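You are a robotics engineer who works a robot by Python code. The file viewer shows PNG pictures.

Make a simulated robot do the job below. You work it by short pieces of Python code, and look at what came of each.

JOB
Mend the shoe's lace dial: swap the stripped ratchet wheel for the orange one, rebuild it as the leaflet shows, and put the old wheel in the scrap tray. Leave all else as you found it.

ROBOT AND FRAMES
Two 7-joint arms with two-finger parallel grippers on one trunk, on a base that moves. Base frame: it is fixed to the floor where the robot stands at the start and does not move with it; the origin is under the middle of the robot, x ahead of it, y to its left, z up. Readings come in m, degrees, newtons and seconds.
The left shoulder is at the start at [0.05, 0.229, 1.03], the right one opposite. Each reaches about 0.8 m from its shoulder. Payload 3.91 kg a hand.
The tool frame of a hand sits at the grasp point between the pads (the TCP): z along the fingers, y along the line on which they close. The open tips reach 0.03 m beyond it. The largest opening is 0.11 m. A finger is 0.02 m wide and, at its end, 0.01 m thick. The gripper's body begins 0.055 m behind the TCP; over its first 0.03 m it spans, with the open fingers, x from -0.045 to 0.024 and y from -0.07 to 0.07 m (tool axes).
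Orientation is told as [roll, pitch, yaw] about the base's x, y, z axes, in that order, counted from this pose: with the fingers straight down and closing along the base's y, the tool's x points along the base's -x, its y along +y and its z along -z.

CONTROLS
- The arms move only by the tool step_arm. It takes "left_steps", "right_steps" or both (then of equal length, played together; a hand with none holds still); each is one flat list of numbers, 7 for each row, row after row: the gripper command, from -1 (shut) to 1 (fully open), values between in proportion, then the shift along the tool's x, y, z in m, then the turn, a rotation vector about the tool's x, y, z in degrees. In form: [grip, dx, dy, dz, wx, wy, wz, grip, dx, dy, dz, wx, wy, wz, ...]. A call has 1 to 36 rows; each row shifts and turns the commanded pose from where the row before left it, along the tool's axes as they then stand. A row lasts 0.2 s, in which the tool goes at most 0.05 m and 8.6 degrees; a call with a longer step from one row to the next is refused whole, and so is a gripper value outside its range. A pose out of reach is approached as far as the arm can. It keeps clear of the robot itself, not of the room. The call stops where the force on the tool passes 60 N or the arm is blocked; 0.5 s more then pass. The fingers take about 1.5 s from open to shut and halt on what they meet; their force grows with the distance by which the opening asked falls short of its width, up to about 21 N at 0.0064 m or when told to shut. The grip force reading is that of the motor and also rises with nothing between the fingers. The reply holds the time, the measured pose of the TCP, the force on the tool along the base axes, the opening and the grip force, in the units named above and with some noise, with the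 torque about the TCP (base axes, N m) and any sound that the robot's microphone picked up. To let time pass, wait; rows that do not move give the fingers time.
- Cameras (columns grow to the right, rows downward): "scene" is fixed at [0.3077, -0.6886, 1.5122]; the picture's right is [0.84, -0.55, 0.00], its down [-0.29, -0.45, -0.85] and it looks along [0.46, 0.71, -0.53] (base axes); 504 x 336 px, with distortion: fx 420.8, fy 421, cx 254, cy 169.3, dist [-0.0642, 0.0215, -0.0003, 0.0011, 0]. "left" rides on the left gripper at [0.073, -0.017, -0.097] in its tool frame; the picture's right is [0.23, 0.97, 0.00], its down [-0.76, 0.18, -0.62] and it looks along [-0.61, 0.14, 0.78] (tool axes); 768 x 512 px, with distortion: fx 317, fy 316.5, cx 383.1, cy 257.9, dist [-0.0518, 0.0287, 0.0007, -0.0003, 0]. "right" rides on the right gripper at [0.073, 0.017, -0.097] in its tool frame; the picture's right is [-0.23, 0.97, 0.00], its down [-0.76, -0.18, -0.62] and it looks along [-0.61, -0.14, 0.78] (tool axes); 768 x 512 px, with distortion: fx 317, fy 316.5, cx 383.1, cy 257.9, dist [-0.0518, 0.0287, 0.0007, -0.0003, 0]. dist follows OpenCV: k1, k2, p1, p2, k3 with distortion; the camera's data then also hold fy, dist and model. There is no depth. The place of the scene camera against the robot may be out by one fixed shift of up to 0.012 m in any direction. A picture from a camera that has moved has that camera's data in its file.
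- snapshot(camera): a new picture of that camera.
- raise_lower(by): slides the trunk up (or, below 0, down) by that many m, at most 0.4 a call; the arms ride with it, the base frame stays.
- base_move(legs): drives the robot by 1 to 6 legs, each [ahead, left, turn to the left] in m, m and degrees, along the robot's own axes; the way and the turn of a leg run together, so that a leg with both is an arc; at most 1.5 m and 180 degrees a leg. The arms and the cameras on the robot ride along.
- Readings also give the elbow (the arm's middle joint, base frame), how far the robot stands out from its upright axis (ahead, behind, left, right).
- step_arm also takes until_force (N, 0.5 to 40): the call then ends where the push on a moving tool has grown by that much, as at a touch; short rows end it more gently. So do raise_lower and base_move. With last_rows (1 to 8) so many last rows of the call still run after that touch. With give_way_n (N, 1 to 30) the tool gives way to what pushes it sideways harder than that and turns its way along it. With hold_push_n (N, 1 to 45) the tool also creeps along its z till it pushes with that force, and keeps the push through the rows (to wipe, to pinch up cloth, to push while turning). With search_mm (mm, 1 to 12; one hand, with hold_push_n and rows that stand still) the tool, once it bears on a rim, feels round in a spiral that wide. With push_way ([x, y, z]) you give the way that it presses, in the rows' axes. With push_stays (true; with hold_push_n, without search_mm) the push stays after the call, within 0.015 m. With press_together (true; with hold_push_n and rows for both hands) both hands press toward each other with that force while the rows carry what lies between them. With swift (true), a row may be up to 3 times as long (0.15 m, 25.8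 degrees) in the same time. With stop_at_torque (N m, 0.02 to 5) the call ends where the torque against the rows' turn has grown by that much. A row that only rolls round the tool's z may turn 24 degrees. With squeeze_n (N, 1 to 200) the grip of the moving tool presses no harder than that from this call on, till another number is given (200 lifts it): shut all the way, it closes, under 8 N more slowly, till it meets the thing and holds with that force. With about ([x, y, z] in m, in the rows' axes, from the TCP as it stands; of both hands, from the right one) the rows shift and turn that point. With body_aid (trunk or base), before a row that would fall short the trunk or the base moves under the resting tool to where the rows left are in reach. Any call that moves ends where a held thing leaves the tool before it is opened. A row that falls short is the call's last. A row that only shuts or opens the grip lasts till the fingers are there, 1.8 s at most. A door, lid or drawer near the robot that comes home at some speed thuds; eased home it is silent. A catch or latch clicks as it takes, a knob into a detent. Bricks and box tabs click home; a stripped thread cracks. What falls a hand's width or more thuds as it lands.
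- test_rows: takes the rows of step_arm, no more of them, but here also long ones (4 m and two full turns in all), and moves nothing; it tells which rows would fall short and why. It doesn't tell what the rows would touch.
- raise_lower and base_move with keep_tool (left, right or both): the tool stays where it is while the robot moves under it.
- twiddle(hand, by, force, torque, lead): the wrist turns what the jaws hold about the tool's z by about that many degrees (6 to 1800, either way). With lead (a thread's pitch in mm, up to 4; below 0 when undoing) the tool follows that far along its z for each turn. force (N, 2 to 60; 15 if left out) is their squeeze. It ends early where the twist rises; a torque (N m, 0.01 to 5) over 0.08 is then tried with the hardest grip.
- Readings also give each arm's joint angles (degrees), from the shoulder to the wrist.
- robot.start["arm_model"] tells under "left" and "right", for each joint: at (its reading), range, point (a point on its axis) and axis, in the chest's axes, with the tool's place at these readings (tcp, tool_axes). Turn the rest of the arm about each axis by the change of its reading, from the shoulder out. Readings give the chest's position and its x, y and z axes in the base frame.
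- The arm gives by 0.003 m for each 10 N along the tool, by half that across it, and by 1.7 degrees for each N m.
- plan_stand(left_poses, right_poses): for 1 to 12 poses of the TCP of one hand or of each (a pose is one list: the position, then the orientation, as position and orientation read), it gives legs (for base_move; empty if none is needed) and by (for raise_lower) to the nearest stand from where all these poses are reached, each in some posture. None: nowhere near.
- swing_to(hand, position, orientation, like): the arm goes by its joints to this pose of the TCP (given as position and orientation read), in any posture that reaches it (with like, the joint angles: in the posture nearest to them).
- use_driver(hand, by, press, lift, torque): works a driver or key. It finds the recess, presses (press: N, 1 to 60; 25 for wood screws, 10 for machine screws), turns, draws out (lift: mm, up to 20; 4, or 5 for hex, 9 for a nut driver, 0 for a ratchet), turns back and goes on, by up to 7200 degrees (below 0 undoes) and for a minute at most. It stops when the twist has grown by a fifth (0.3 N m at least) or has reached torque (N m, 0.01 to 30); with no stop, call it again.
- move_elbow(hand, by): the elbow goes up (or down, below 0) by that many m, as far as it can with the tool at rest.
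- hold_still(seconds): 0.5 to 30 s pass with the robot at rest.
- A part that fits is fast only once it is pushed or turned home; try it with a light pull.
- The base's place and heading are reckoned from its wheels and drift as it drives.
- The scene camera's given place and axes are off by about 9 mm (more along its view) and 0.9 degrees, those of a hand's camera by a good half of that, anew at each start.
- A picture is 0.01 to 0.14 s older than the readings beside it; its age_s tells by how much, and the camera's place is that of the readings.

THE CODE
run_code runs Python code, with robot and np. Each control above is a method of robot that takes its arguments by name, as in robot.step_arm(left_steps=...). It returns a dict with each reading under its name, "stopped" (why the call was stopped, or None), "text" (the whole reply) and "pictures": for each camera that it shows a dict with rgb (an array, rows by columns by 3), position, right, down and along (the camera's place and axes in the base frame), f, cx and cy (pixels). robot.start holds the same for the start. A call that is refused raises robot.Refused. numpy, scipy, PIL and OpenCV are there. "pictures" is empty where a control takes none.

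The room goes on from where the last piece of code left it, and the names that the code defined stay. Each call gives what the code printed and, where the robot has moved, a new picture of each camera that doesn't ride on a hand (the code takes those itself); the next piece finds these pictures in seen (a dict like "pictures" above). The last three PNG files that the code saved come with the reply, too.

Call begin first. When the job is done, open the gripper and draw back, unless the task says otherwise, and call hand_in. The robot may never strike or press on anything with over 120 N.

Request:
begin()

```text
The code runs in /workdir/runs/start0.
clock: 0.0
left_position: [0.5074, 0.1853, 1.2058]
left_orientation: [0.0, 0.1, 0.1]
left_contact_force: [-1.2, 0.4, -0.8]
left_moment: [-0.01, 0.01, 0.03]
left_grip_width: 0.11
left_gripper_force: 0.0
left_joint angles: [139.4, 11.9, -124.1, 39.4, -43.8, 115.2, -156.9]
left_elbow: [0.2576, 0.2755, 1.2544]
right_position: [0.3164, -0.1549, 1.1945]
right_orientation: [0.1, 0.0, 0.0]
right_contact_force: [0.1, 0.4, -1.0]
right_moment: [-0.03, -0.02, -0.04]
right_grip_width: 0.1098
right_gripper_force: 0.0
right_joint angles: [144.5, 36.1, -92.0, 92.9, -41.3, 115.2, -112.5]
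right_elbow: [0.2006, -0.3949, 1.2442]
trunk travel left (down, up): [-0.25, 0.253]
robot x, y, heading: [0.0013, -0.0001, 0.0]
stands out: [0.553, 0.295, 0.349, 0.458]
chest position: [-0.0002, 0.0, 1.0296]
chest axes: [[1.0, 0.0, 0.0], [0.0, 1.0, 0.0], [0.0, 0.0, 1.0]]
at 0 s; pictures: scene
```

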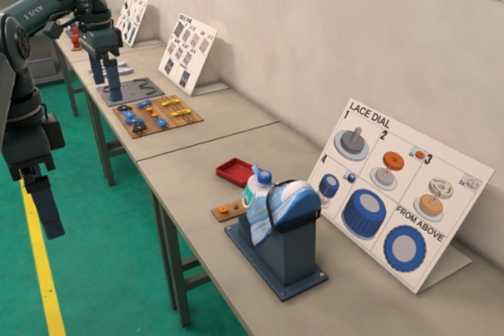

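```python
import numpy as np, cv2
from PIL import Image
print(robot.start.keys())
print(robot.start['arm_model'])
def save(p,name,scale=1,crop=None):
    im=p['rgb'] if isinstance(p,dict) else p
    if crop: im=im[crop[1]:crop[3],crop[0]:crop[2]]
    if scale!=1: im=cv2.resize(im,None,fx=scale,fy=scale,interpolation=cv2.INTER_CUBIC)
    Image.fromarray(im).save(name)
s=robot.snapshot(camera='scene')
print(s['text'])
sc=s['pictures']['scene']
print({k:v for k,v in sc.items() if k!='rgb'})
save(sc,'scene.png',4,(190,80,504,320))
l=robot.snapshot(camera='left')['pictures']['left']; save(l,'l.png')
r=robot.snapshot(camera='right')['pictures']['right']; save(r,'r.png')
print({k:v for k,v in l.items() if k!='rgb'})
```

```text
dict_keys(['stopped', 'text', 'clock', 'left_position', 'left_orientation', 'left_contact_force', 'left_moment', 'left_grip_width', 'left_gripper_force', 'left_joint angles', 'left_elbow', 'right_position', 'right_orientation', 'right_contact_force', 'right_moment', 'right_grip_width', 'right_gripper_force', 'right_joint angles', 'right_elbow', 'trunk travel left (down, up)', 'robot x, y, heading', 'stands out', 'chest position', 'chest axes', 'pictures', 'arm_model'])
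{'left': {'at': [139.44, 11.93, -124.14, 39.37, -43.78, 115.16, -156.93], 'range': [[-66.0, 170.0], [-23.0, 147.0], [-147.0, 147.0], [2.0, 144.0], [-164.0, 164.0], [-115.0, 115.0], [-172.0, 172.0]], 'point': [[0.05, 0.1646, 0.0], [0.05, 0.229, 0.0], [0.1092, 0.2482, 0.0691], [0.258, 0.2769, 0.2257], [0.3377, 0.258, 0.2797], [0.5076, 0.1859, 0.3665], [0.5076, 0.1858, 0.3115]], 'axis': [[0.0, -1.0, 0.0], [-0.7597, 0.0, 0.6502], [-0.6362, -0.2067, -0.7433], [0.5534, 0.5491, -0.6263], [-0.8328, 0.3538, -0.4257], [0.3912, 0.9203, -0.0003], [-0.0004, 0.0005, 1.0]], 'slides': [False, False, False, False, False, False, False], 'tcp': [0.5076, 0.1858, 0.1765], 'tool_axes': [[-1.0, -0.0007, -0.0004], [-0.0007, 1.0, -0.0005], [0.0004, -0.0005, -1.0]]}, 'right': {'at': [144.51, 36.06, -91.99, 92.88, -41.26, 115.16, -112.46], 'range': [[-66.0, 170.0], [-23.0, 147.0], [-147.0, 147.0], [2.0, 144.0], [-164.0, 164.0], [-115.0, 115.0], [-172.0, 172.0]], 'point': [[0.05, -0.1646, 0.0], [0.05, -0.229, 0.0], [0.0936, -0.2837, 0.0612], [0.2029, -0.3953, 0.2132], [0.2458, -0.3259, 0.2677], [0.3163, -0.1553, 0.3544], [0.3163, -0.1553, 0.2994]], 'axis': [[0.0, -1.0, 0.0], [0.8143, 0.0, -0.5805], [0.4693, -0.5886, 0.6583], [-0.8019, 0.0281, 0.5968], [0.3457, 0.8365, 0.4252], [-0.9242, 0.382, -0.0001], [0.0001, 0.0, -1.0]], 'slides': [False, False, False, False, False, False, False], 'tcp': [0.3164, -0.1553, 0.1644], 'tool_axes': [[-1.0, 0.0, -0.0001], [0.0, 1.0, 0.0], [0.0001, 0.0, -1.0]]}}
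taken
{'position': array([ 0.3077, -0.6886,  1.5122]), 'right': array([ 0.8364, -0.548 ,  0.    ]), 'down': array([-0.2925, -0.4464, -0.8457]), 'along': array([ 0.4635,  0.7074, -0.5337]), 'f': 420.8, 'cx': 254.0, 'cy': 169.3, 'fy': 421.0, 'dist': array([-0.0642,  0.0215, -0.0003,  0.0011,  0.    ]), 'model': 'radial', 'age_s': 0.069}
{'position': array([0.4354, 0.1676, 1.304 ]), 'right': array([-2.284e-01,  9.736e-01, -7.000e-04]), 'down': array([0.7604, 0.1789, 0.6243]), 'along': array([ 0.6079,  0.1421, -0.7812]), 'f': 317.0, 'cx': 383.1, 'cy': 257.9, 'fy': 316.5, 'dist': array([-0.0518,  0.0287,  0.0007, -0.0003,  0.    ]), 'model': 'radial', 'age_s': 0.032}
at 0 s; pictures: scene.png, l.png, r.png
```

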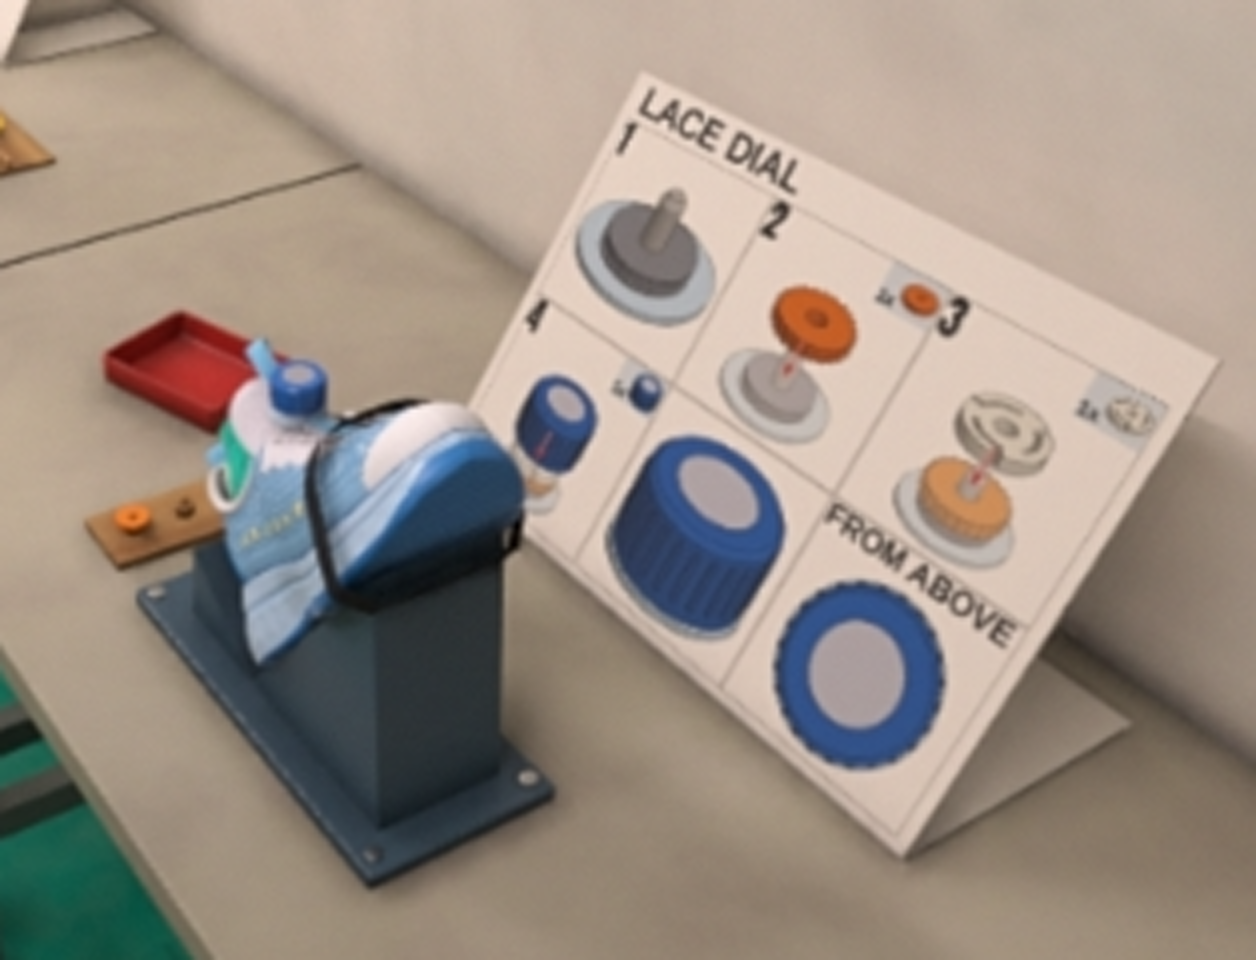

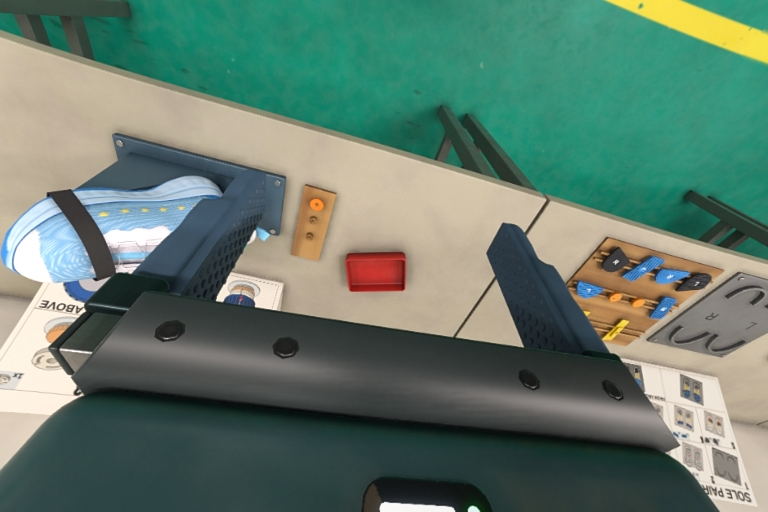

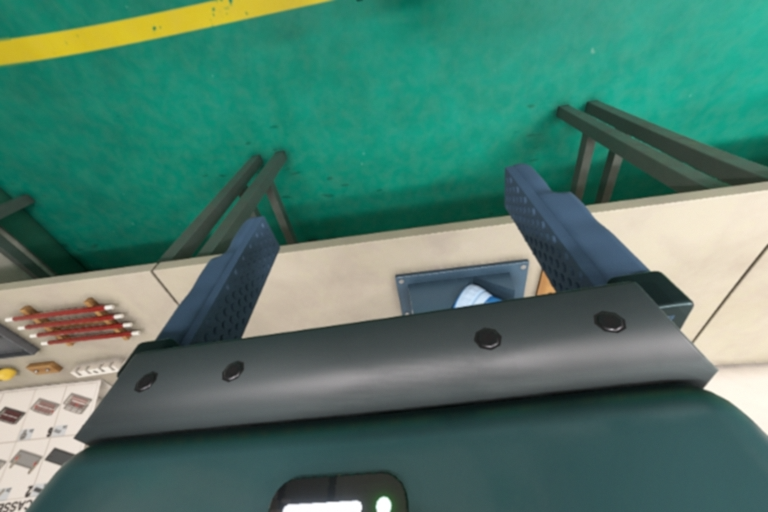

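```python
from scipy.spatial.transform import Rotation as Rot
def K(p): return np.array([[p['f'],0,p['cx']],[0,p['fy'],p['cy']],[0,0,1.]])
def Rc(p):
    M=np.array([p['right'],p['down'],p['along']],float)
    u,s,vt=np.linalg.svd(M); return u@vt
def ray(p,uv):
    n=cv2.undistortPoints(np.array([[uv]],float),K(p),np.array(p['dist'],float))[0,0]
    d=Rc(p).T@np.array([n[0],n[1],1.]); return np.array(p['position'],float),d/np.linalg.norm(d)
def proj(p,X):
    X=np.atleast_2d(np.array(X,float)); c=(X-np.array(p['position']))@Rc(p).T
    return cv2.projectPoints(c,np.zeros(3),np.zeros(3),K(p),np.array(p['dist'],float))[0][:,0]
def onz(p,uv,z):
    o,d=ray(p,uv); return o+d*(z-o[2])/d[2]
def tri(obs):
    A=np.zeros((3,3));b=np.zeros(3)
    for p,uv in obs:
        o,d=ray(p,uv);M=np.eye(3)-np.outer(d,d);A+=M;b+=M@o
    X=np.linalg.solve(A,b)
    return X,[np.round(proj(p,X)[0]-uv,1) for p,uv in obs]
np.set_printoptions(precision=4,suppress=True)
print('wheel',tri([(l,(316,204)),(sc,(223.25,209.5))]))
print('plate corner',tri([(l,(286,176)),(sc,(190+138/4,80+597/4)),(r,(528,260))]))
print('plate corner2',tri([(l,(112,133)),(sc,(190+372/4,80+880/4)),(r,(396,275))]))
print('tray',tri([(l,(405,254)),(sc,(190+106/4,80+352/4))]))
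for nm,uv in dict(dial=(190+300/4,80+375/4)).items():
    for z in [0.9,0.95,1.0,1.05]: print(nm,onz(sc,uv,z))
```

```text
wheel (array([0.7315, 0.1144, 0.8105]), [array([-0.3,  1.7]), array([-0.8,  0.8])])
plate corner (array([0.6996, 0.0571, 0.7961]), [array([-0.2,  3.1]), array([-1.6,  0.9]), array([-0.7, -0.2])])
plate corner2 (array([ 0.6849, -0.2149,  0.7964]), [array([2.1, 2.7]), array([-2.8,  2.2]), array([-0.9,  2.2])])
tray (array([0.8075, 0.2973, 0.8156]), [array([-0.8,  4.6]), array([-2. ,  2.2])])
dial [0.8518 0.088  0.9   ]
dial [0.8073 0.0246 0.95  ]
dial [ 0.7629 -0.0389  1.    ]
dial [ 0.7185 -0.1023  1.05  ]
at 0 s; pictures: none, as the robot has not moved
```

```python
R0=np.diag([-1.,1,-1])
def o2R(o): return Rot.from_euler('xyz',o,degrees=True).as_matrix()@R0
def R2o(R): return Rot.from_matrix(R@R0.T).as_euler('xyz',degrees=True)
poses=[[0.76,-0.04,1.0,0,0,0],[0.76,-0.04,1.12,0,0,0],[0.73,0.115,0.83,0,0,0],[0.81,0.115,0.83,0,0,0],[0.85,0.24,0.86,0,0,0],[0.76,-0.04,1.0,0,0,-60],[0.73,0.115,0.83,0,0,-60]]
try:
    print(robot.plan_stand(left_poses=poses))
    print(robot.plan_stand(left_poses=poses,right_poses=[[0.76,-0.04,1.0,0,0,0],[0.76,-0.04,1.12,0,0,0]]))
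except Exception as e: print(e)
```

```text
{'stopped': None, 'text': 'legs: [[0.375, -0.075, 0.0]]\nby: 0.0', 'legs': [[0.375, -0.075, 0.0]], 'by': 0.0, 'pictures': {}}
{'stopped': None, 'text': 'legs: [[0.375, 0.0, 0.0]]\nby: 0.1', 'legs': [[0.375, 0.0, 0.0]], 'by': 0.1, 'pictures': {}}
at 0 s; pictures: scene
```

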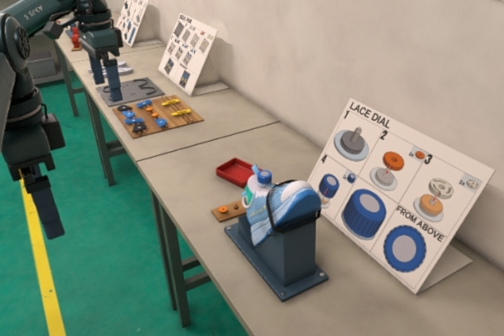

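```python
print(onz(l,(0,33),0.79),onz(l,(540,192),0.79),onz(l,(440,106),0.0),onz(l,(466,116),0.0))
print(onz(r,(0,283),0.79),onz(r,(767,181),0.79),onz(r,(562,108),0.0),onz(r,(282,155),0.0))
for uv in [(190+905/4,80+858/4),(190+1128/4,80+722/4)]: print('leaf',onz(sc,uv,0.79))
res=robot.base_move(legs=[[0.28,-0.05,0]],until_force=10)
print(res['text'])
l=robot.snapshot(camera='left')['pictures']['left']; save(l,'l.png')
r=robot.snapshot(camera='right')['pictures']['right']; save(r,'r.png')
```

```text
[ 0.5803 -0.3171  0.79  ] [0.6226 0.5012 0.79  ] [0.6717 0.4467 0.    ] [0.6825 0.5579 0.    ]
[ 0.5108 -1.0654  0.79  ] [0.6168 0.4512 0.79  ] [0.683  0.4649 0.    ] [ 0.6148 -0.6592  0.    ]
leaf [ 0.9505 -0.3602  0.79  ]
leaf [ 1.1497 -0.3677  0.79  ]
clock: 6.3
left_position: [0.7893, 0.139, 1.2053]
left_orientation: [0.0, 0.1, 0.2]
left_contact_force: [0.0, 0.0, -0.3]
left_moment: [-0.03, -0.03, 0.0]
left_grip_width: 0.11
left_gripper_force: 0.1
left_joint angles: [139.4, 11.9, -124.1, 39.4, -43.8, 115.2, -156.9]
left_elbow: [0.5384, 0.2295, 1.2562]
right_position: [0.5985, -0.2025, 1.1948]
right_orientation: [0.1, 0.0, 0.1]
right_contact_force: [0.4, 0.2, 0.0]
right_moment: [0.03, 0.02, 0.03]
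right_grip_width: 0.1098
right_gripper_force: 0.1
right_joint angles: [144.5, 36.1, -92.0, 92.9, -41.3, 115.2, -112.5]
right_elbow: [0.4824, -0.4409, 1.2443]
trunk travel left (down, up): [-0.25, 0.253]
robot x, y, heading: [0.2817, -0.0476, 0.2]
stands out: [0.553, 0.295, 0.349, 0.458]
chest position: [0.2815, -0.0472, 1.0307]
chest axes: [[1.0, 0.0017, -0.0003], [-0.0017, 1.0, 0.0001], [0.0003, -0.0001, 1.0]]
at 6 s; pictures: scene, l.png, r.png
```

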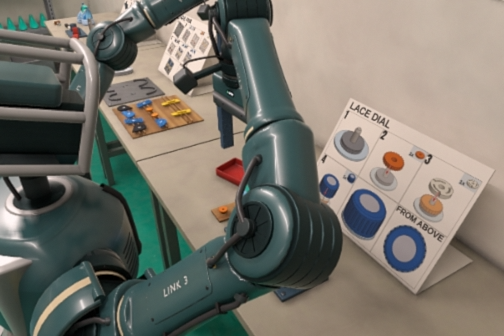

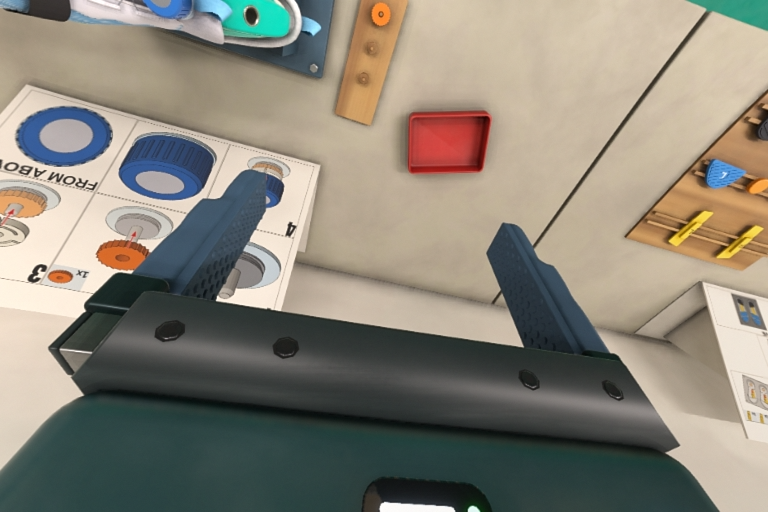

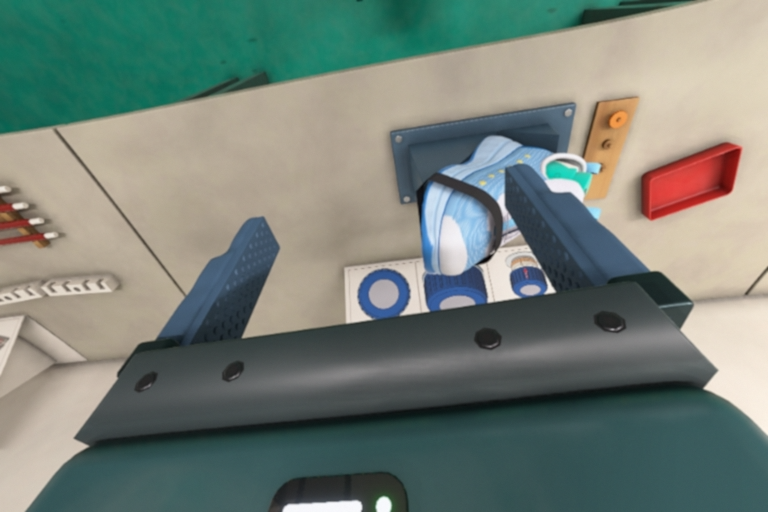

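```python
ST={'last':res}
GR={'left':1.0,'right':1.0}
def upd(res):
    if 'left_position' in res: ST['last']=res
    return res
def pose(h):
    d=ST['last']; return np.array(d[h+'_position'],float),o2R(d[h+'_orientation'])
def brief(res,h='left'):
    print('t',res['clock'],'stop',res['stopped'],'| p',res[h+'_position'],'o',res[h+'_orientation'],'F',res[h+'_contact_force'],'M',res[h+'_moment'],'w',res[h+'_grip_width'],'gf',res[h+'_gripper_force'])
    std=('clock','left_','right_','trunk travel','robot x','stands out','chest ')
    for ln in res['text'].split('\n'):
        if not ln.startswith(std): print('   >>',ln)
def mkrows(p0,Ra,p1,Rb,g,step=0.03,astep=6,n=None):
    rv=Rot.from_matrix(Ra.T@Rb).as_rotvec()
    if n is None: n=int(max(1,np.ceil(np.linalg.norm(p1-p0)/step),np.ceil(np.degrees(np.linalg.norm(rv))/astep)))
    rows=[];R=Ra.copy();dR=Rot.from_rotvec(rv/n).as_matrix()
    for i in range(n):
        rows.append([g,*(R.T@(p1-p0)/n),*np.degrees(rv/n)]);R=R@dR
    return rows
def flat(rows): return [float(x) for r_ in rows for x in r_]
def goto(h,p=None,o=None,g=None,step=0.03,astep=6,test=False,quiet=False,**kw):
    p0,Ra=pose(h)
    p1=p0 if p is None else np.array(p,float)
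    Rb=Ra if o is None else (np.array(o) if np.ndim(o)==2 else o2R(o))
    if g is not None and not test: GR[h]=g
    rows=mkrows(p0,Ra,p1,Rb,GR[h],step,astep)
    if test:
        t=robot.test_rows(**{h+'_steps':flat(rows[:36])}); print(t['text']); return t
    for i in range(0,len(rows),36):
        res=upd(robot.step_arm(**{h+'_steps':flat(rows[i:i+36])},**kw))
        if res['stopped']: break
    if not quiet or res['stopped']: brief(res,h)
    return res
def snap(c,name=None,scale=1,crop=None,rot=True):
    p=robot.snapshot(camera=c)['pictures'][c]
    if name: save(p,name,scale,crop)
    return p
l1,r1=l,r
print(tri([(l1,(380,14)),(r1,(618,119))]))
goto('left',[0.79,-0.03,1.16],[0,0,0],test=True)
goto('left',[0.79,-0.03,1.16],[0,0,0])
l2=snap('left','l.png')
```

```text
(array([0.719 , 0.1179, 0.818 ]), [array([-0.3,  0.4]), array([ 0.3, -0.4])])
every row is in reach
t 8.0 stop None | p [0.7888, -0.0314, 1.1608] o [0.1, 0.0, 0.2] F [-1.0, 0.4, 1.4] M [0.03, 0.03, 0.0] w 0.11 gf 0.1
   >> left joints allow a turn about the tool's z of: [30.0, -320.0]
at 8 s; pictures: scene, l.png
```

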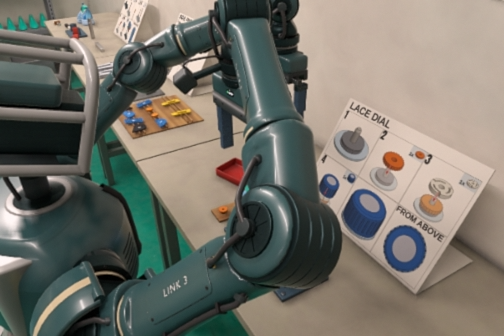

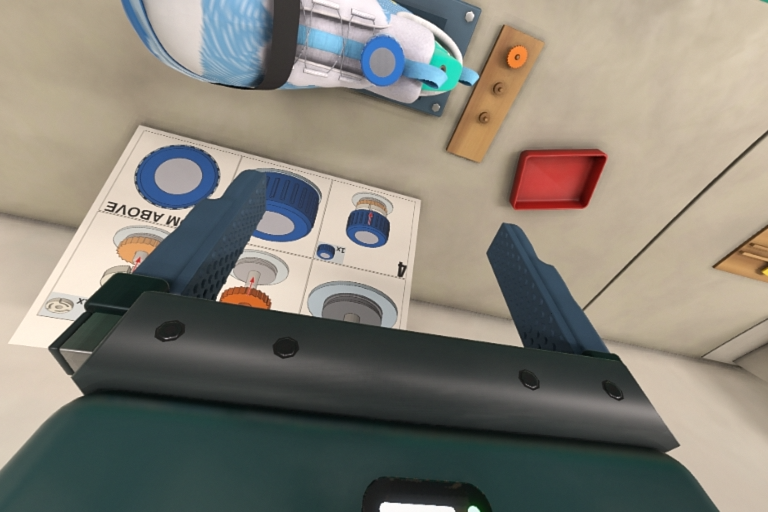

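```python
print(tri([(l2,(517,57)),(l1,(380,14)),(r1,(618,119))]))
print('dial',tri([(l2,(382,61)),(sc,(190+300/4,80+375/4))]))
print('leaf corners',tri([(l2,(421,200)),(l1,(321,165))]),tri([(l2,(139,125)),(l1,(27,85))]))
print('leaf top',tri([(l2,(9,343)),(sc,(190+1220/4,80+360/4))]))
goto('left',[0.86,-0.09,1.13],[0,-32,-10],test=True)
goto('left',[0.86,-0.09,1.13],[0,-32,-10])
l3=snap('left')
save(l3['rgb'][::-1,::-1][150:].copy(),'l.png',2)
```

```text
(array([0.7189, 0.1183, 0.8187]), [array([-1. , -0.2]), array([0.1, 0.3]), array([ 0.9, -0.4])])
dial (array([ 0.7482, -0.0453,  1.0079]), [array([-8.5,  9.7]), array([-3.8,  0.3])])
leaf corners (array([0.9358, 0.0687, 0.8057]), [array([ 0. , -0.1]), array([-0. ,  0.1])]) (array([ 0.9126, -0.3477,  0.806 ]), [array([-0. ,  0.2]), array([ 0. , -0.2])])
leaf top (array([ 1.0836, -0.3703,  1.0625]), [array([-7. , 11.1]), array([-3. ,  4.9])])
every row is in reach
t 9.7 stop None | p [0.8598, -0.089, 1.1319] o [0.2, -32.4, -10.2] F [-0.3, 0.6, 0.1] M [0.0, 0.0, -0.01] w 0.11 gf 0.0
   >> left joints allow a turn about the tool's z of: [30.0, -320.0]
at 10 s; pictures: scene, l.png
```

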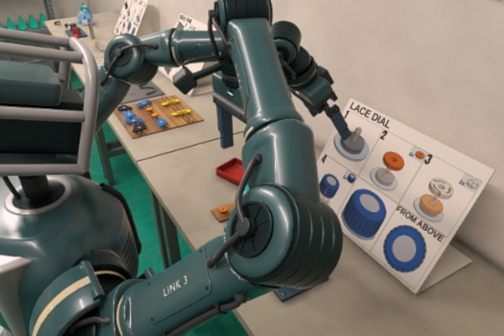

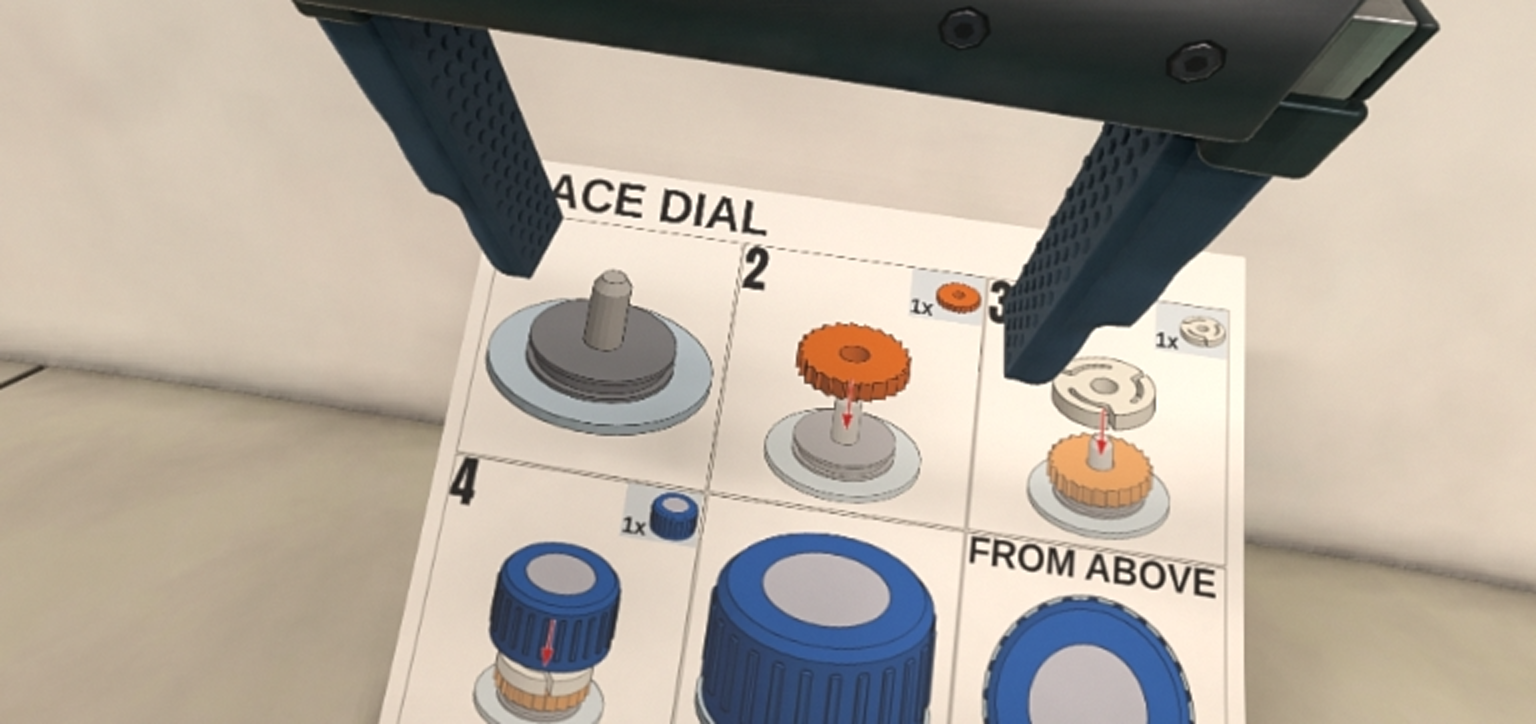

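```python
V=[]
def view(h,name=None):
    res=upd(robot.hold_still(seconds=0.5))
    p=robot.snapshot(camera=h)['pictures'][h]
    p=dict(p); p['tcp']=np.array(res[h+'_position'],float); p['R']=o2R(res[h+'_orientation']); p['hand']=h; p['w']=res[h+'_grip_width']
    V.append(p)
    if name: save(p,name)
    print('view',len(V)-1,p['tcp'],res[h+'_orientation'])
    return p
goto('left',[0.78,-0.04,1.15],[0,0,0])
goto('left',[0.76,-0.04,1.09],[0,0,0]); view('left','a.png')
goto('left',[0.745,-0.03,1.10],[0,0,45],test=True)
goto('left',[0.745,-0.03,1.10],[0,0,45]); view('left','b.png')
goto('left',[0.745,-0.02,1.10],[0,0,90],test=True)
```

```text
t 11.3 stop None | p [0.7816, -0.0409, 1.1506] o [0.1, 0.2, 0.0] F [0.4, 0.0, 0.4] M [-0.02, -0.03, -0.01] w 0.11 gf 0.1
   >> left joints allow a turn about the tool's z of: [30.0, -320.0]
t 12.3 stop None | p [0.7583, -0.038, 1.0912] o [-0.5, 0.1, -0.1] F [-1.0, -0.6, 0.8] M [0.01, -0.02, -0.03] w 0.11 gf 0.0
   >> left joints allow a turn about the tool's z of: [50.0, -320.0]
view 0 [ 0.7586 -0.0381  1.0909] [-0.5, 0.1, -0.1]
every row is in reach
t 14.7 stop None | p [0.7454, -0.0306, 1.0977] o [0.0, -0.3, 45.3] F [0.4, 0.4, -0.4] M [0.01, -0.02, -0.02] w 0.11 gf 0.0
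   >> left joints allow a turn about the tool's z of: [100.0, -270.0]
view 1 [ 0.7456 -0.0306  1.0978] [0.0, -0.1, 45.0]
every row is in reach
at 15 s; pictures: scene, a.png, b.png
```

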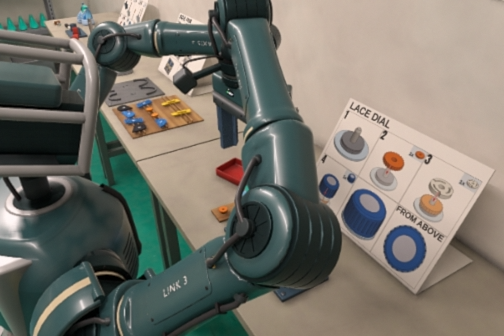

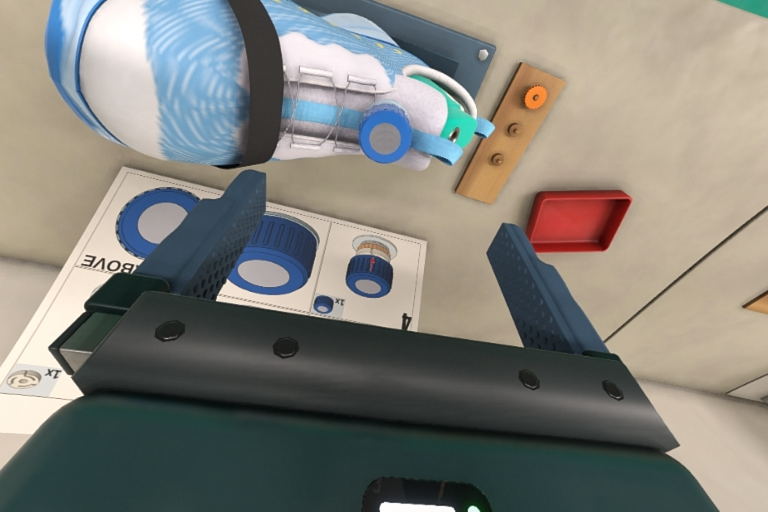

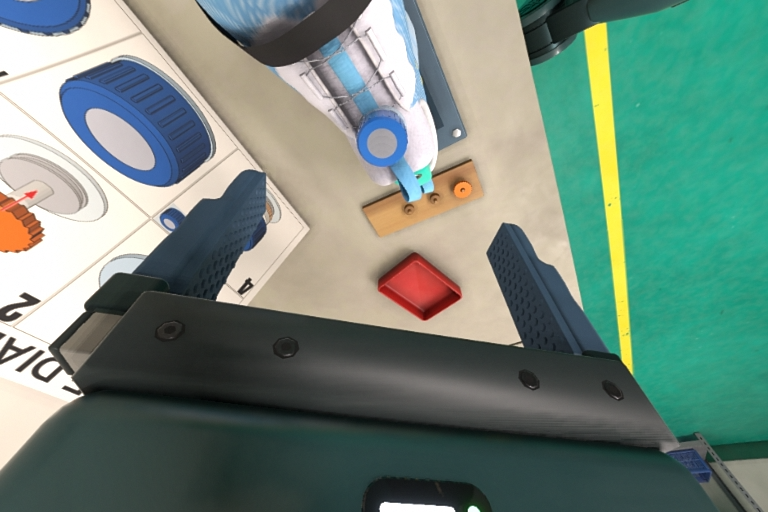

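```python
goto('right',[0.60,-0.19,1.03],[0,-55,45],test=True)
goto('right',[0.62,-0.19,1.03],[0,-55,50],test=True)
print(ST['last']['text'])
```

```text
right hand would fall short: row 11, 12 (row 11: joint 4 at its end (1 is at the shoulder); short by 0.013 m and 5.0 degrees; the last pose is in reach with the trunk moved by -0.1 m; with body_aid the robot looks for a place from which the rows are in reach)
right hand would fall short: row 13 (row 13: joint 4 at its end (1 is at the shoulder); short by 0.007 m and 3.0 degrees; the last pose is in reach with the trunk moved by -0.05 m; with body_aid the robot looks for a place from which the rows are in reach)
clock: 15.2
left_position: [0.7456, -0.0306, 1.0978]
left_orientation: [0.0, -0.1, 45.0]
left_contact_force: [0.2, 0.2, 1.0]
left_mean force: [-0.27, 0.03, 0.11]
left_moment: [-0.01, 0.0, 0.03]
left_grip_width: 0.11
left_gripper_force: 0.1
left_joint angles: [141.9, 2.6, -125.3, 66.5, -31.8, 90.7, -88.1]
left_elbow: [0.5299, 0.1794, 1.2696]
right_position: [0.5982, -0.2024, 1.1949]
right_orientation: [0.1, 0.0, 0.1]
right_contact_force: [-0.9, 0.5, -0.2]
right_mean force: [-0.09, 0.08, -0.17]
right_moment: [-0.03, -0.03, -0.03]
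right_grip_width: 0.1098
right_gripper_force: 0.0
right_joint angles: [144.6, 36.0, -92.0, 92.7, -41.2, 115.2, -112.5]
right_elbow: [0.4832, -0.4402, 1.2432]
trunk travel left (down, up): [-0.25, 0.253]
robot x, y, heading: [0.2816, -0.0476, 0.2]
stands out: [0.521, 0.295, 0.299, 0.457]
chest position: [0.282, -0.047, 1.029]
chest axes: [[1.0, 0.0017, 0.0], [-0.0017, 1.0, 0.0], [0.0, 0.0, 1.0]]
at 15 s; pictures: scene
```

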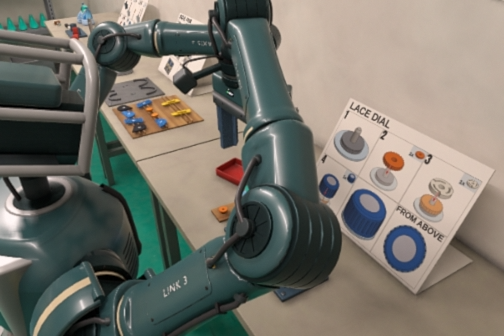

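```python
for p,o in [([0.61,-0.20,1.05],[0,-45,60]),([0.60,-0.19,1.06],[0,-45,55]),([0.61,-0.20,1.06],[0,-55,60]),([0.60,-0.21,1.07],[0,-50,60])]:
    print(p,o); goto('right',p,o,test=True)
    R=o2R(o);c=np.array(p)+R@[0.073,0.017,-0.097]
    cam=dict(r); M=np.array([[-0.23,0.97,0],[-0.76,-0.18,-0.62],[-0.61,-0.14,0.78]])@R.T
    cam.update(position=c,right=M[0],down=M[1],along=M[2]); print(c,proj(cam,[0.745,-0.04,1.0]))
```

```text
[0.61, -0.2, 1.05] [0, -45, 60]
every row is in reach
[ 0.5352 -0.2956  1.067 ] [[372.8176 235.0551]]
[0.6, -0.19, 1.06] [0, -45, 55]
every row is in reach
[ 0.5171 -0.2787  1.077 ] [[375.1185 225.2099]]
[0.61, -0.2, 1.06] [0, -55, 60]
every row is in reach
[ 0.5346 -0.2966  1.0558] [[363.4452 191.1246]]
[0.6, -0.21, 1.07] [0, -50, 60]
every row is in reach
[ 0.5247 -0.3065  1.0764] [[365.1586 202.5412]]
at 15 s; pictures: scene
```

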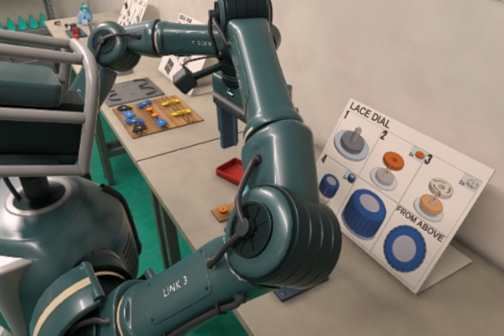

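```python
goto('right',[0.595,-0.20,1.05],[0,-50,60],test=True)
goto('right',[0.595,-0.20,1.05],[0,-50,60],step=0.02,astep=5)
view('right','r.png')
goto('left',[0.745,-0.03,1.10],[0,0,-45],test=True)
goto('left',[0.745,-0.03,1.10],[0,0,-45]); view('left','a.png')
```

```text
every row is in reach
t 18.7 stop None | p [0.5937, -0.1998, 1.0489] o [-0.5, -49.9, 60.2] F [0.3, 0.1, -0.2] M [0.03, -0.01, -0.02] w 0.1098 gf 0.1
   >> right joints allow a turn about the tool's z of: [340.0, 0.0]
view 2 [ 0.5938 -0.1998  1.0491] [-0.3, -49.9, 60.0]
every row is in reach
t 22.9 stop None | p [0.7453, -0.0297, 1.0984] o [0.1, 0.1, -45.0] F [0.2, 0.4, -0.3] M [0.04, 0.03, -0.03] w 0.11 gf 0.0
   >> left joints allow a turn about the tool's z of: [10.0, -360.0]
view 3 [ 0.7455 -0.0299  1.0983] [0.1, 0.1, -44.9]
at 23 s; pictures: scene, r.png, a.png
```

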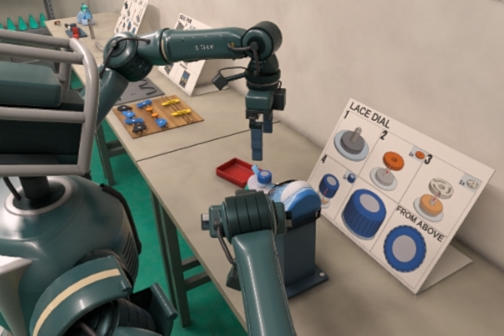

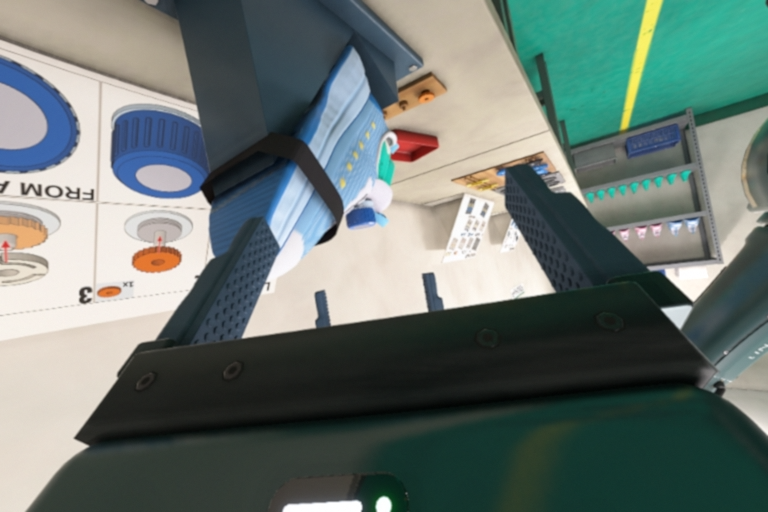

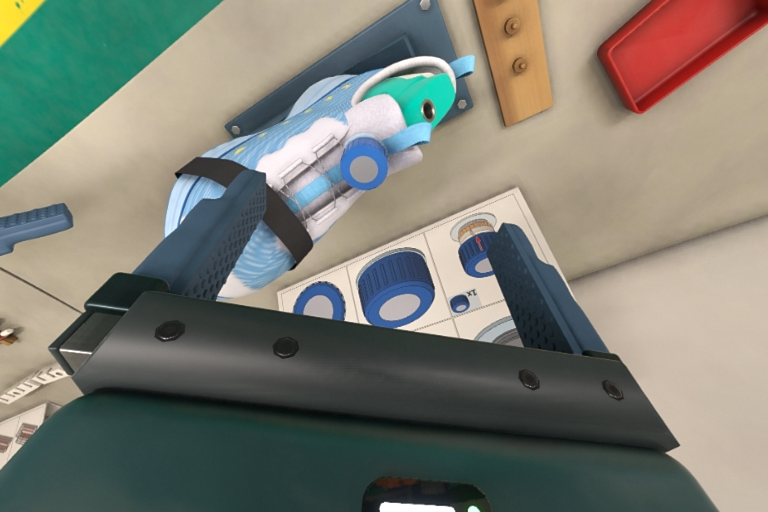

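```python
goto('left',[0.76,-0.03,1.11],[0,0,20],quiet=True)
goto('left',[0.75,-0.03,1.11],[0,-25,15],quiet=True); view('left','c.png')
goto('left',[0.76,0.0,1.11],[20,0,30],quiet=True); view('left')
goto('left',[0.76,-0.02,1.11],[-20,5,10],quiet=True); view('left')
goto('left',[0.76,-0.01,1.11],[0,0,70],quiet=True); view('left')
goto('left',[0.745,-0.02,1.10],[0,0,90]); view('left','a.png')
rr=snap('right'); save(rr['rgb'][::-1,::-1][200:360,320:500].copy(),'r.png',6)
```

```text
view 4 [ 0.7523 -0.0306  1.1103] [0.1, -25.0, 14.6]
view 5 [0.7577 0.0003 1.1079] [19.6, -0.2, 30.0]
view 6 [ 0.7605 -0.0192  1.1111] [-19.7, 4.9, 10.2]
view 7 [ 0.7595 -0.0106  1.111 ] [0.3, 0.0, 70.0]
t 36.9 stop None | p [0.7451, -0.0205, 1.0978] o [0.2, 0.0, 89.9] F [0.4, 0.0, -0.5] M [-0.04, 0.0, -0.02] w 0.11 gf 0.1
   >> left joints allow a turn about the tool's z of: [140.0, -230.0]
view 8 [ 0.7454 -0.0205  1.0978] [0.3, 0.0, 89.8]
at 37 s; pictures: scene, c.png, a.png, r.png
```

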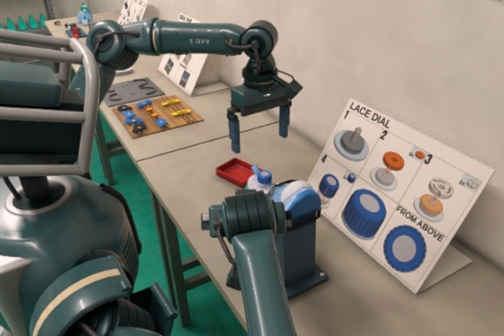

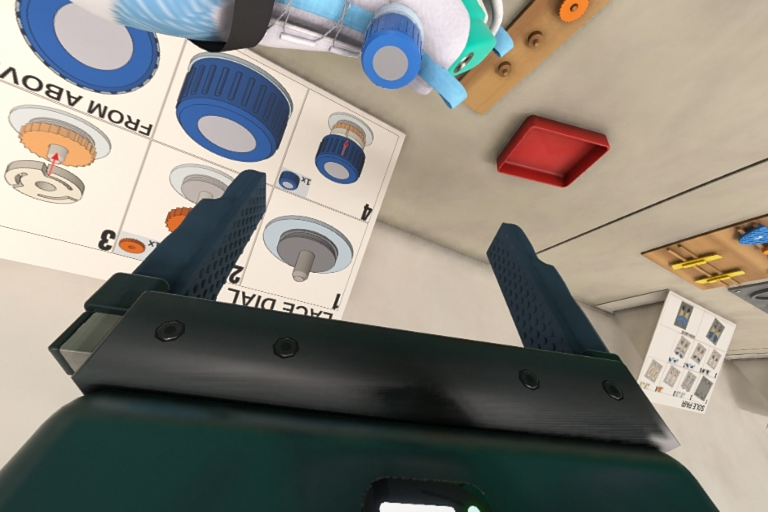

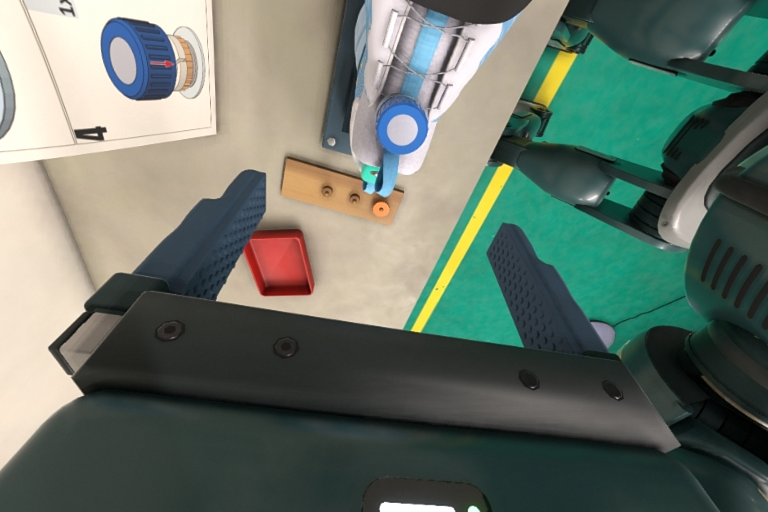

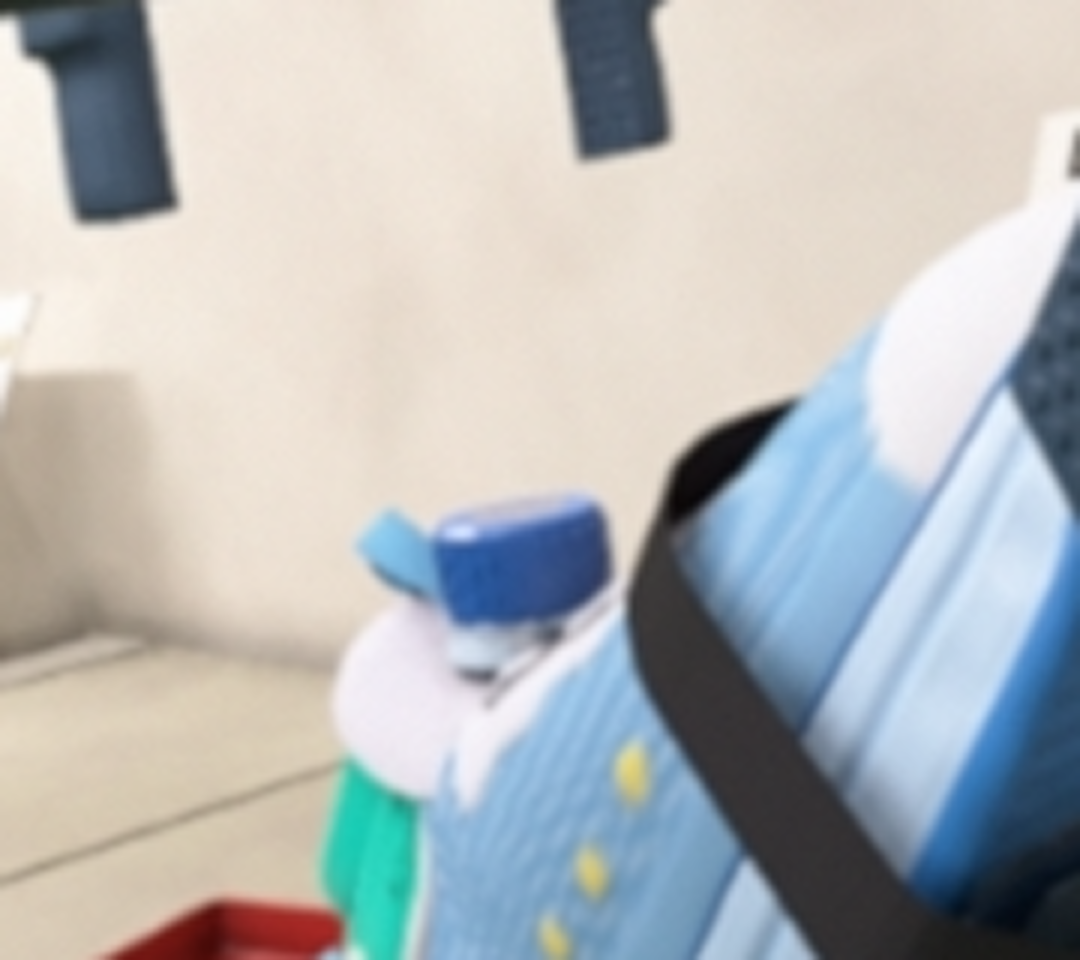

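```python
from scipy.optimize import least_squares
from scipy.sparse import lil_matrix
LV=[i for i,p in enumerate(V) if p['hand']=='left']
# nominal mount
ts=[V[i]['R'].T@(np.array(V[i]['position'])-V[i]['tcp']) for i in LV]; Ms=[Rc(V[i])@V[i]['R'] for i in LV]
print(np.array(ts)); t_nom=np.mean(ts,0); M_nom=Rot.from_matrix(np.array(Ms)).mean().as_matrix(); print(t_nom,M_nom)
print([np.degrees(Rot.from_matrix(m@M_nom.T).as_rotvec()).round(2) for m in Ms])
mask=np.full((512,768),255,np.uint8)
cv2.fillPoly(mask,[np.array([(0,460),(40,340),(100,270),(190,195),(245,160),(275,168),(272,230),(228,295),(515,335),(478,250),(500,215),(525,220),(565,265),(625,350),(690,440),(768,500),(768,512),(0,512)])],0)
sift=cv2.SIFT_create(contrastThreshold=0.02)
def feats(p):
    g=cv2.cvtColor(p['rgb'],cv2.COLOR_RGB2GRAY); g=cv2.resize(g,None,fx=2,fy=2,interpolation=cv2.INTER_CUBIC)
    k,d=sift.detectAndCompute(g,cv2.resize(mask,None,fx=2,fy=2))
    return np.array([x.pt for x in k])/2-0.25-0.125,d
FE={i:feats(V[i]) for i in LV}
bf=cv2.BFMatcher()
pairs=[]
for a in LV:
    for b in LV:
        if b<=a: continue
        ms=bf.knnMatch(FE[a][1],FE[b][1],k=2); n=0
        for m,m2 in ms:
            if m.distance<0.7*m2.distance:
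                ua,ub=FE[a][0][m.queryIdx],FE[b][0][m.trainIdx]
                X,e=tri([(V[a],ua),(V[b],ub)])
                if np.abs(e).max()<7 and 0.6<X[0]<1.2 and 0.75<X[2]<1.15 and abs(X[1])<0.8: pairs.append((a,b,ua,ub,X)); n+=1
        print((a,b,n),end=' ')
print(len(pairs))
```

```text
[[ 0.0736 -0.0175 -0.097 ]
 [ 0.0734 -0.0174 -0.0972]
 [ 0.0735 -0.0192 -0.0988]
 [ 0.0744 -0.0182 -0.0976]
 [ 0.0733 -0.0175 -0.0985]
 [ 0.074  -0.017  -0.0971]
 [ 0.0729 -0.016  -0.0973]
 [ 0.0731 -0.0153 -0.0985]]
[ 0.0735 -0.0173 -0.0978] [[ 0.2278  0.9737  0.0001]
 [-0.7616  0.1782 -0.623 ]
 [-0.6066  0.1419  0.7822]]
[array([ 0.01,  0.04, -0.06]), array([0.11, 0.1 , 0.15]), array([-0.02, -0.04,  0.  ]), array([ 0.05, -0.15,  0.03]), array([ 0.03, -0.15, -0.02]), array([-0.13,  0.12, -0.09]), array([0.  , 0.11, 0.05]), array([-0.05, -0.05, -0.05])]
(0, 1, 58) (0, 3, 101) (0, 4, 87) (0, 5, 57) (0, 6, 207) (0, 7, 66) (0, 8, 47) (1, 3, 35) (1, 4, 39) (1, 5, 93) (1, 6, 62) (1, 7, 60) (1, 8, 48) (3, 4, 58) (3, 5, 20) (3, 6, 136) (3, 7, 54) (3, 8, 44) (4, 5, 50) (4, 6, 80) (4, 7, 72) (4, 8, 48) (5, 6, 30) (5, 7, 83) (5, 8, 37) (6, 7, 60) (6, 8, 58) (7, 8, 144) 1934
at 37 s; pictures: none, as the robot has not moved
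```

```python
t_nom=np.array([0.073,-0.017,-0.097])
def und(p,uv):
    return cv2.undistortPoints(np.array(uv,float).reshape(-1,1,2),K(p),np.array(p['dist'],float))[:,0]
def BA(pairs,LV,sp=0.0005,sa=0.1,x0=None):
    idx={v:i for i,v in enumerate(LV)}
    A=np.array([idx[q[0]] for q in pairs]);B=np.array([idx[q[1]] for q in pairs])
    na=np.c_[und(V[LV[0]],[q[2] for q in pairs]),np.ones(len(pairs))]; nb=np.c_[und(V[LV[0]],[q[3] for q in pairs]),np.ones(len(pairs))]
    def cams(x):
        t=t_nom+x[:3]; M=Rot.from_rotvec(x[3:6]).as_matrix()@M_nom
        C=[];RR=[]
        for i,v in enumerate(LV):
            d=x[6+6*i:12+6*i]; R=Rot.from_rotvec(d[3:]).as_matrix()@V[v]['R']
            C.append(V[v]['tcp']+d[:3]+R@t); RR.append(R@M.T)
        return np.array(C),np.array(RR)
    def epi(x):
        C,RR=cams(x)
        da=np.einsum('nij,nj->ni',RR[A],na); db=np.einsum('nij,nj->ni',RR[B],nb); b=C[B]-C[A]
        e=np.einsum('ni,ni->n',np.cross(da,db),b)
        ga=np.einsum('nji,nj->ni',RR[A],np.cross(db,b))[:,:2]; gb=np.einsum('nji,nj->ni',RR[B],np.cross(b,da))[:,:2]
        return 317*e/np.sqrt((ga**2).sum(1)+(gb**2).sum(1))
    def f(x):
        e=epi(x)/0.4; e=np.sign(e)*np.sqrt(np.log1p(e**2))
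        pr=x[6:].reshape(-1,6)/np.r_[[sp]*3,[np.radians(sa)]*3]
        return np.r_[e,x[:3]/0.004,x[3:6]/np.radians(0.5),pr.ravel()]
    x=np.zeros(6+6*len(LV))
    s=least_squares(f,x,x_scale=0.001)
    cov=np.linalg.inv(s.jac.T@s.jac)
    print('mount dt mm',s.x[:3]*1000,'dr deg',np.degrees(s.x[3:6]),'sd',np.sqrt(np.diag(cov))[:3]*1000,np.degrees(np.sqrt(np.diag(cov))[3:6]),'med',np.median(np.abs(epi(s.x))))
    d=s.x[6:].reshape(-1,6); print(np.c_[d[:,:3]*1000,np.degrees(d[:,3:])].round(2))
    return s.x,cams(s.x)
xb,(CC,RR)=BA(pairs,LV)
```

```text
mount dt mm [ 2.1891 -1.7493 -3.7012] dr deg [0.1509 0.0513 0.0224] sd [0.8883 0.4591 1.3717] [0.072  0.112  0.1194] med 0.18900640066233101
[[ 0.41  0.04  0.12 -0.04  0.05 -0.02]
 [ 0.2  -0.19 -0.12 -0.   -0.1   0.14]
 [-0.28 -0.42  0.77 -0.11  0.01  0.03]
 [-0.34  0.59 -0.9   0.09  0.04  0.09]
 [ 0.06  0.04  0.72  0.16 -0.03  0.02]
 [-0.27 -0.21 -0.3  -0.06  0.03 -0.18]
 [ 0.15  0.19 -0.56 -0.05  0.09 -0.03]
 [ 0.07 -0.04  0.28  0.01 -0.08 -0.06]]
at 37 s; pictures: none, as the robot has not moved
```

```python
CAL={'t':t_nom+xb[:3],'M':Rot.from_rotvec(xb[3:6]).as_matrix()@M_nom}
def cam(p,tcp=None,R=None):
    q=dict(p); R=p['R'] if R is None else R; tcp=p['tcp'] if tcp is None else tcp
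    M=CAL['M']@R.T
    q.update(position=tcp+R@CAL['t'],right=M[0],down=M[1],along=M[2]); return q
def toolcam(p): return cam(p,np.zeros(3),np.eye(3))
def zoom(p,c,hw,s,pts=None,grid=True,hh=None,gain=1.0):
    hh=hh or hw
    x0,y0=int(round(c[0]-hw)),int(round(c[1]-hh))
    Mx=np.array([[s,0,-(x0-0.5)*s-0.5],[0,s,-(y0-0.5)*s-0.5]],float)
    im=cv2.warpAffine(p['rgb'],Mx,(2*hw*s,2*hh*s),flags=cv2.INTER_CUBIC)
    if gain!=1: im=(255*(im/255.)**(1/gain)).astype(np.uint8)
    T=lambda u:(Mx@np.r_[u,1])
    if grid:
        for u in range((x0//10+1)*10,x0+2*hw,10):
            X=int(T([u,0])[0]); cv2.line(im,(X,0),(X,8),(255,0,255),1); cv2.putText(im,str(u),(X-12,20),0,0.4,(255,0,255),1)
        for v in range((y0//10+1)*10,y0+2*hh,10):
            Y=int(T([0,v])[1]); cv2.line(im,(0,Y),(8,Y),(255,0,255),1); cv2.putText(im,str(v),(10,Y+4),0,0.4,(255,0,255),1)
    if pts is not None:
        for u in pts: cv2.circle(im,tuple(int(round(a)) for a in T(u)),1,(0,255,0),-1)
    return im
tc=toolcam(V[0])
P=[[sx*0.01,sy*(0.055+t),0.03] for sx in (-1,1) for sy in (-1,1) for t in (0,0.01)]
uv=proj(tc,P); print(uv)
save(np.hstack([zoom(V[0],(250,195),40,8,uv,gain=1.8),zoom(V[0],(505,245),40,8,uv,gain=1.8)]),'a.png')
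ims=[]
for i in LV:
    c=proj(cam(V[i]),[0.743,-0.036,1.0])[0]; ims.append(zoom(V[i],c,40,5))
save(np.vstack([np.hstack(ims[:4]),np.hstack(ims[4:])]),'b.png')
```

```text
[[267.7082 208.4892]
 [246.1412 204.3607]
 [483.9541 250.6202]
 [501.4085 254.0836]
 [268.1812 169.3544]
 [244.7302 164.5596]
 [501.1498 218.6967]
 [519.739  222.7809]]
at 37 s; pictures: a.png, b.png
```

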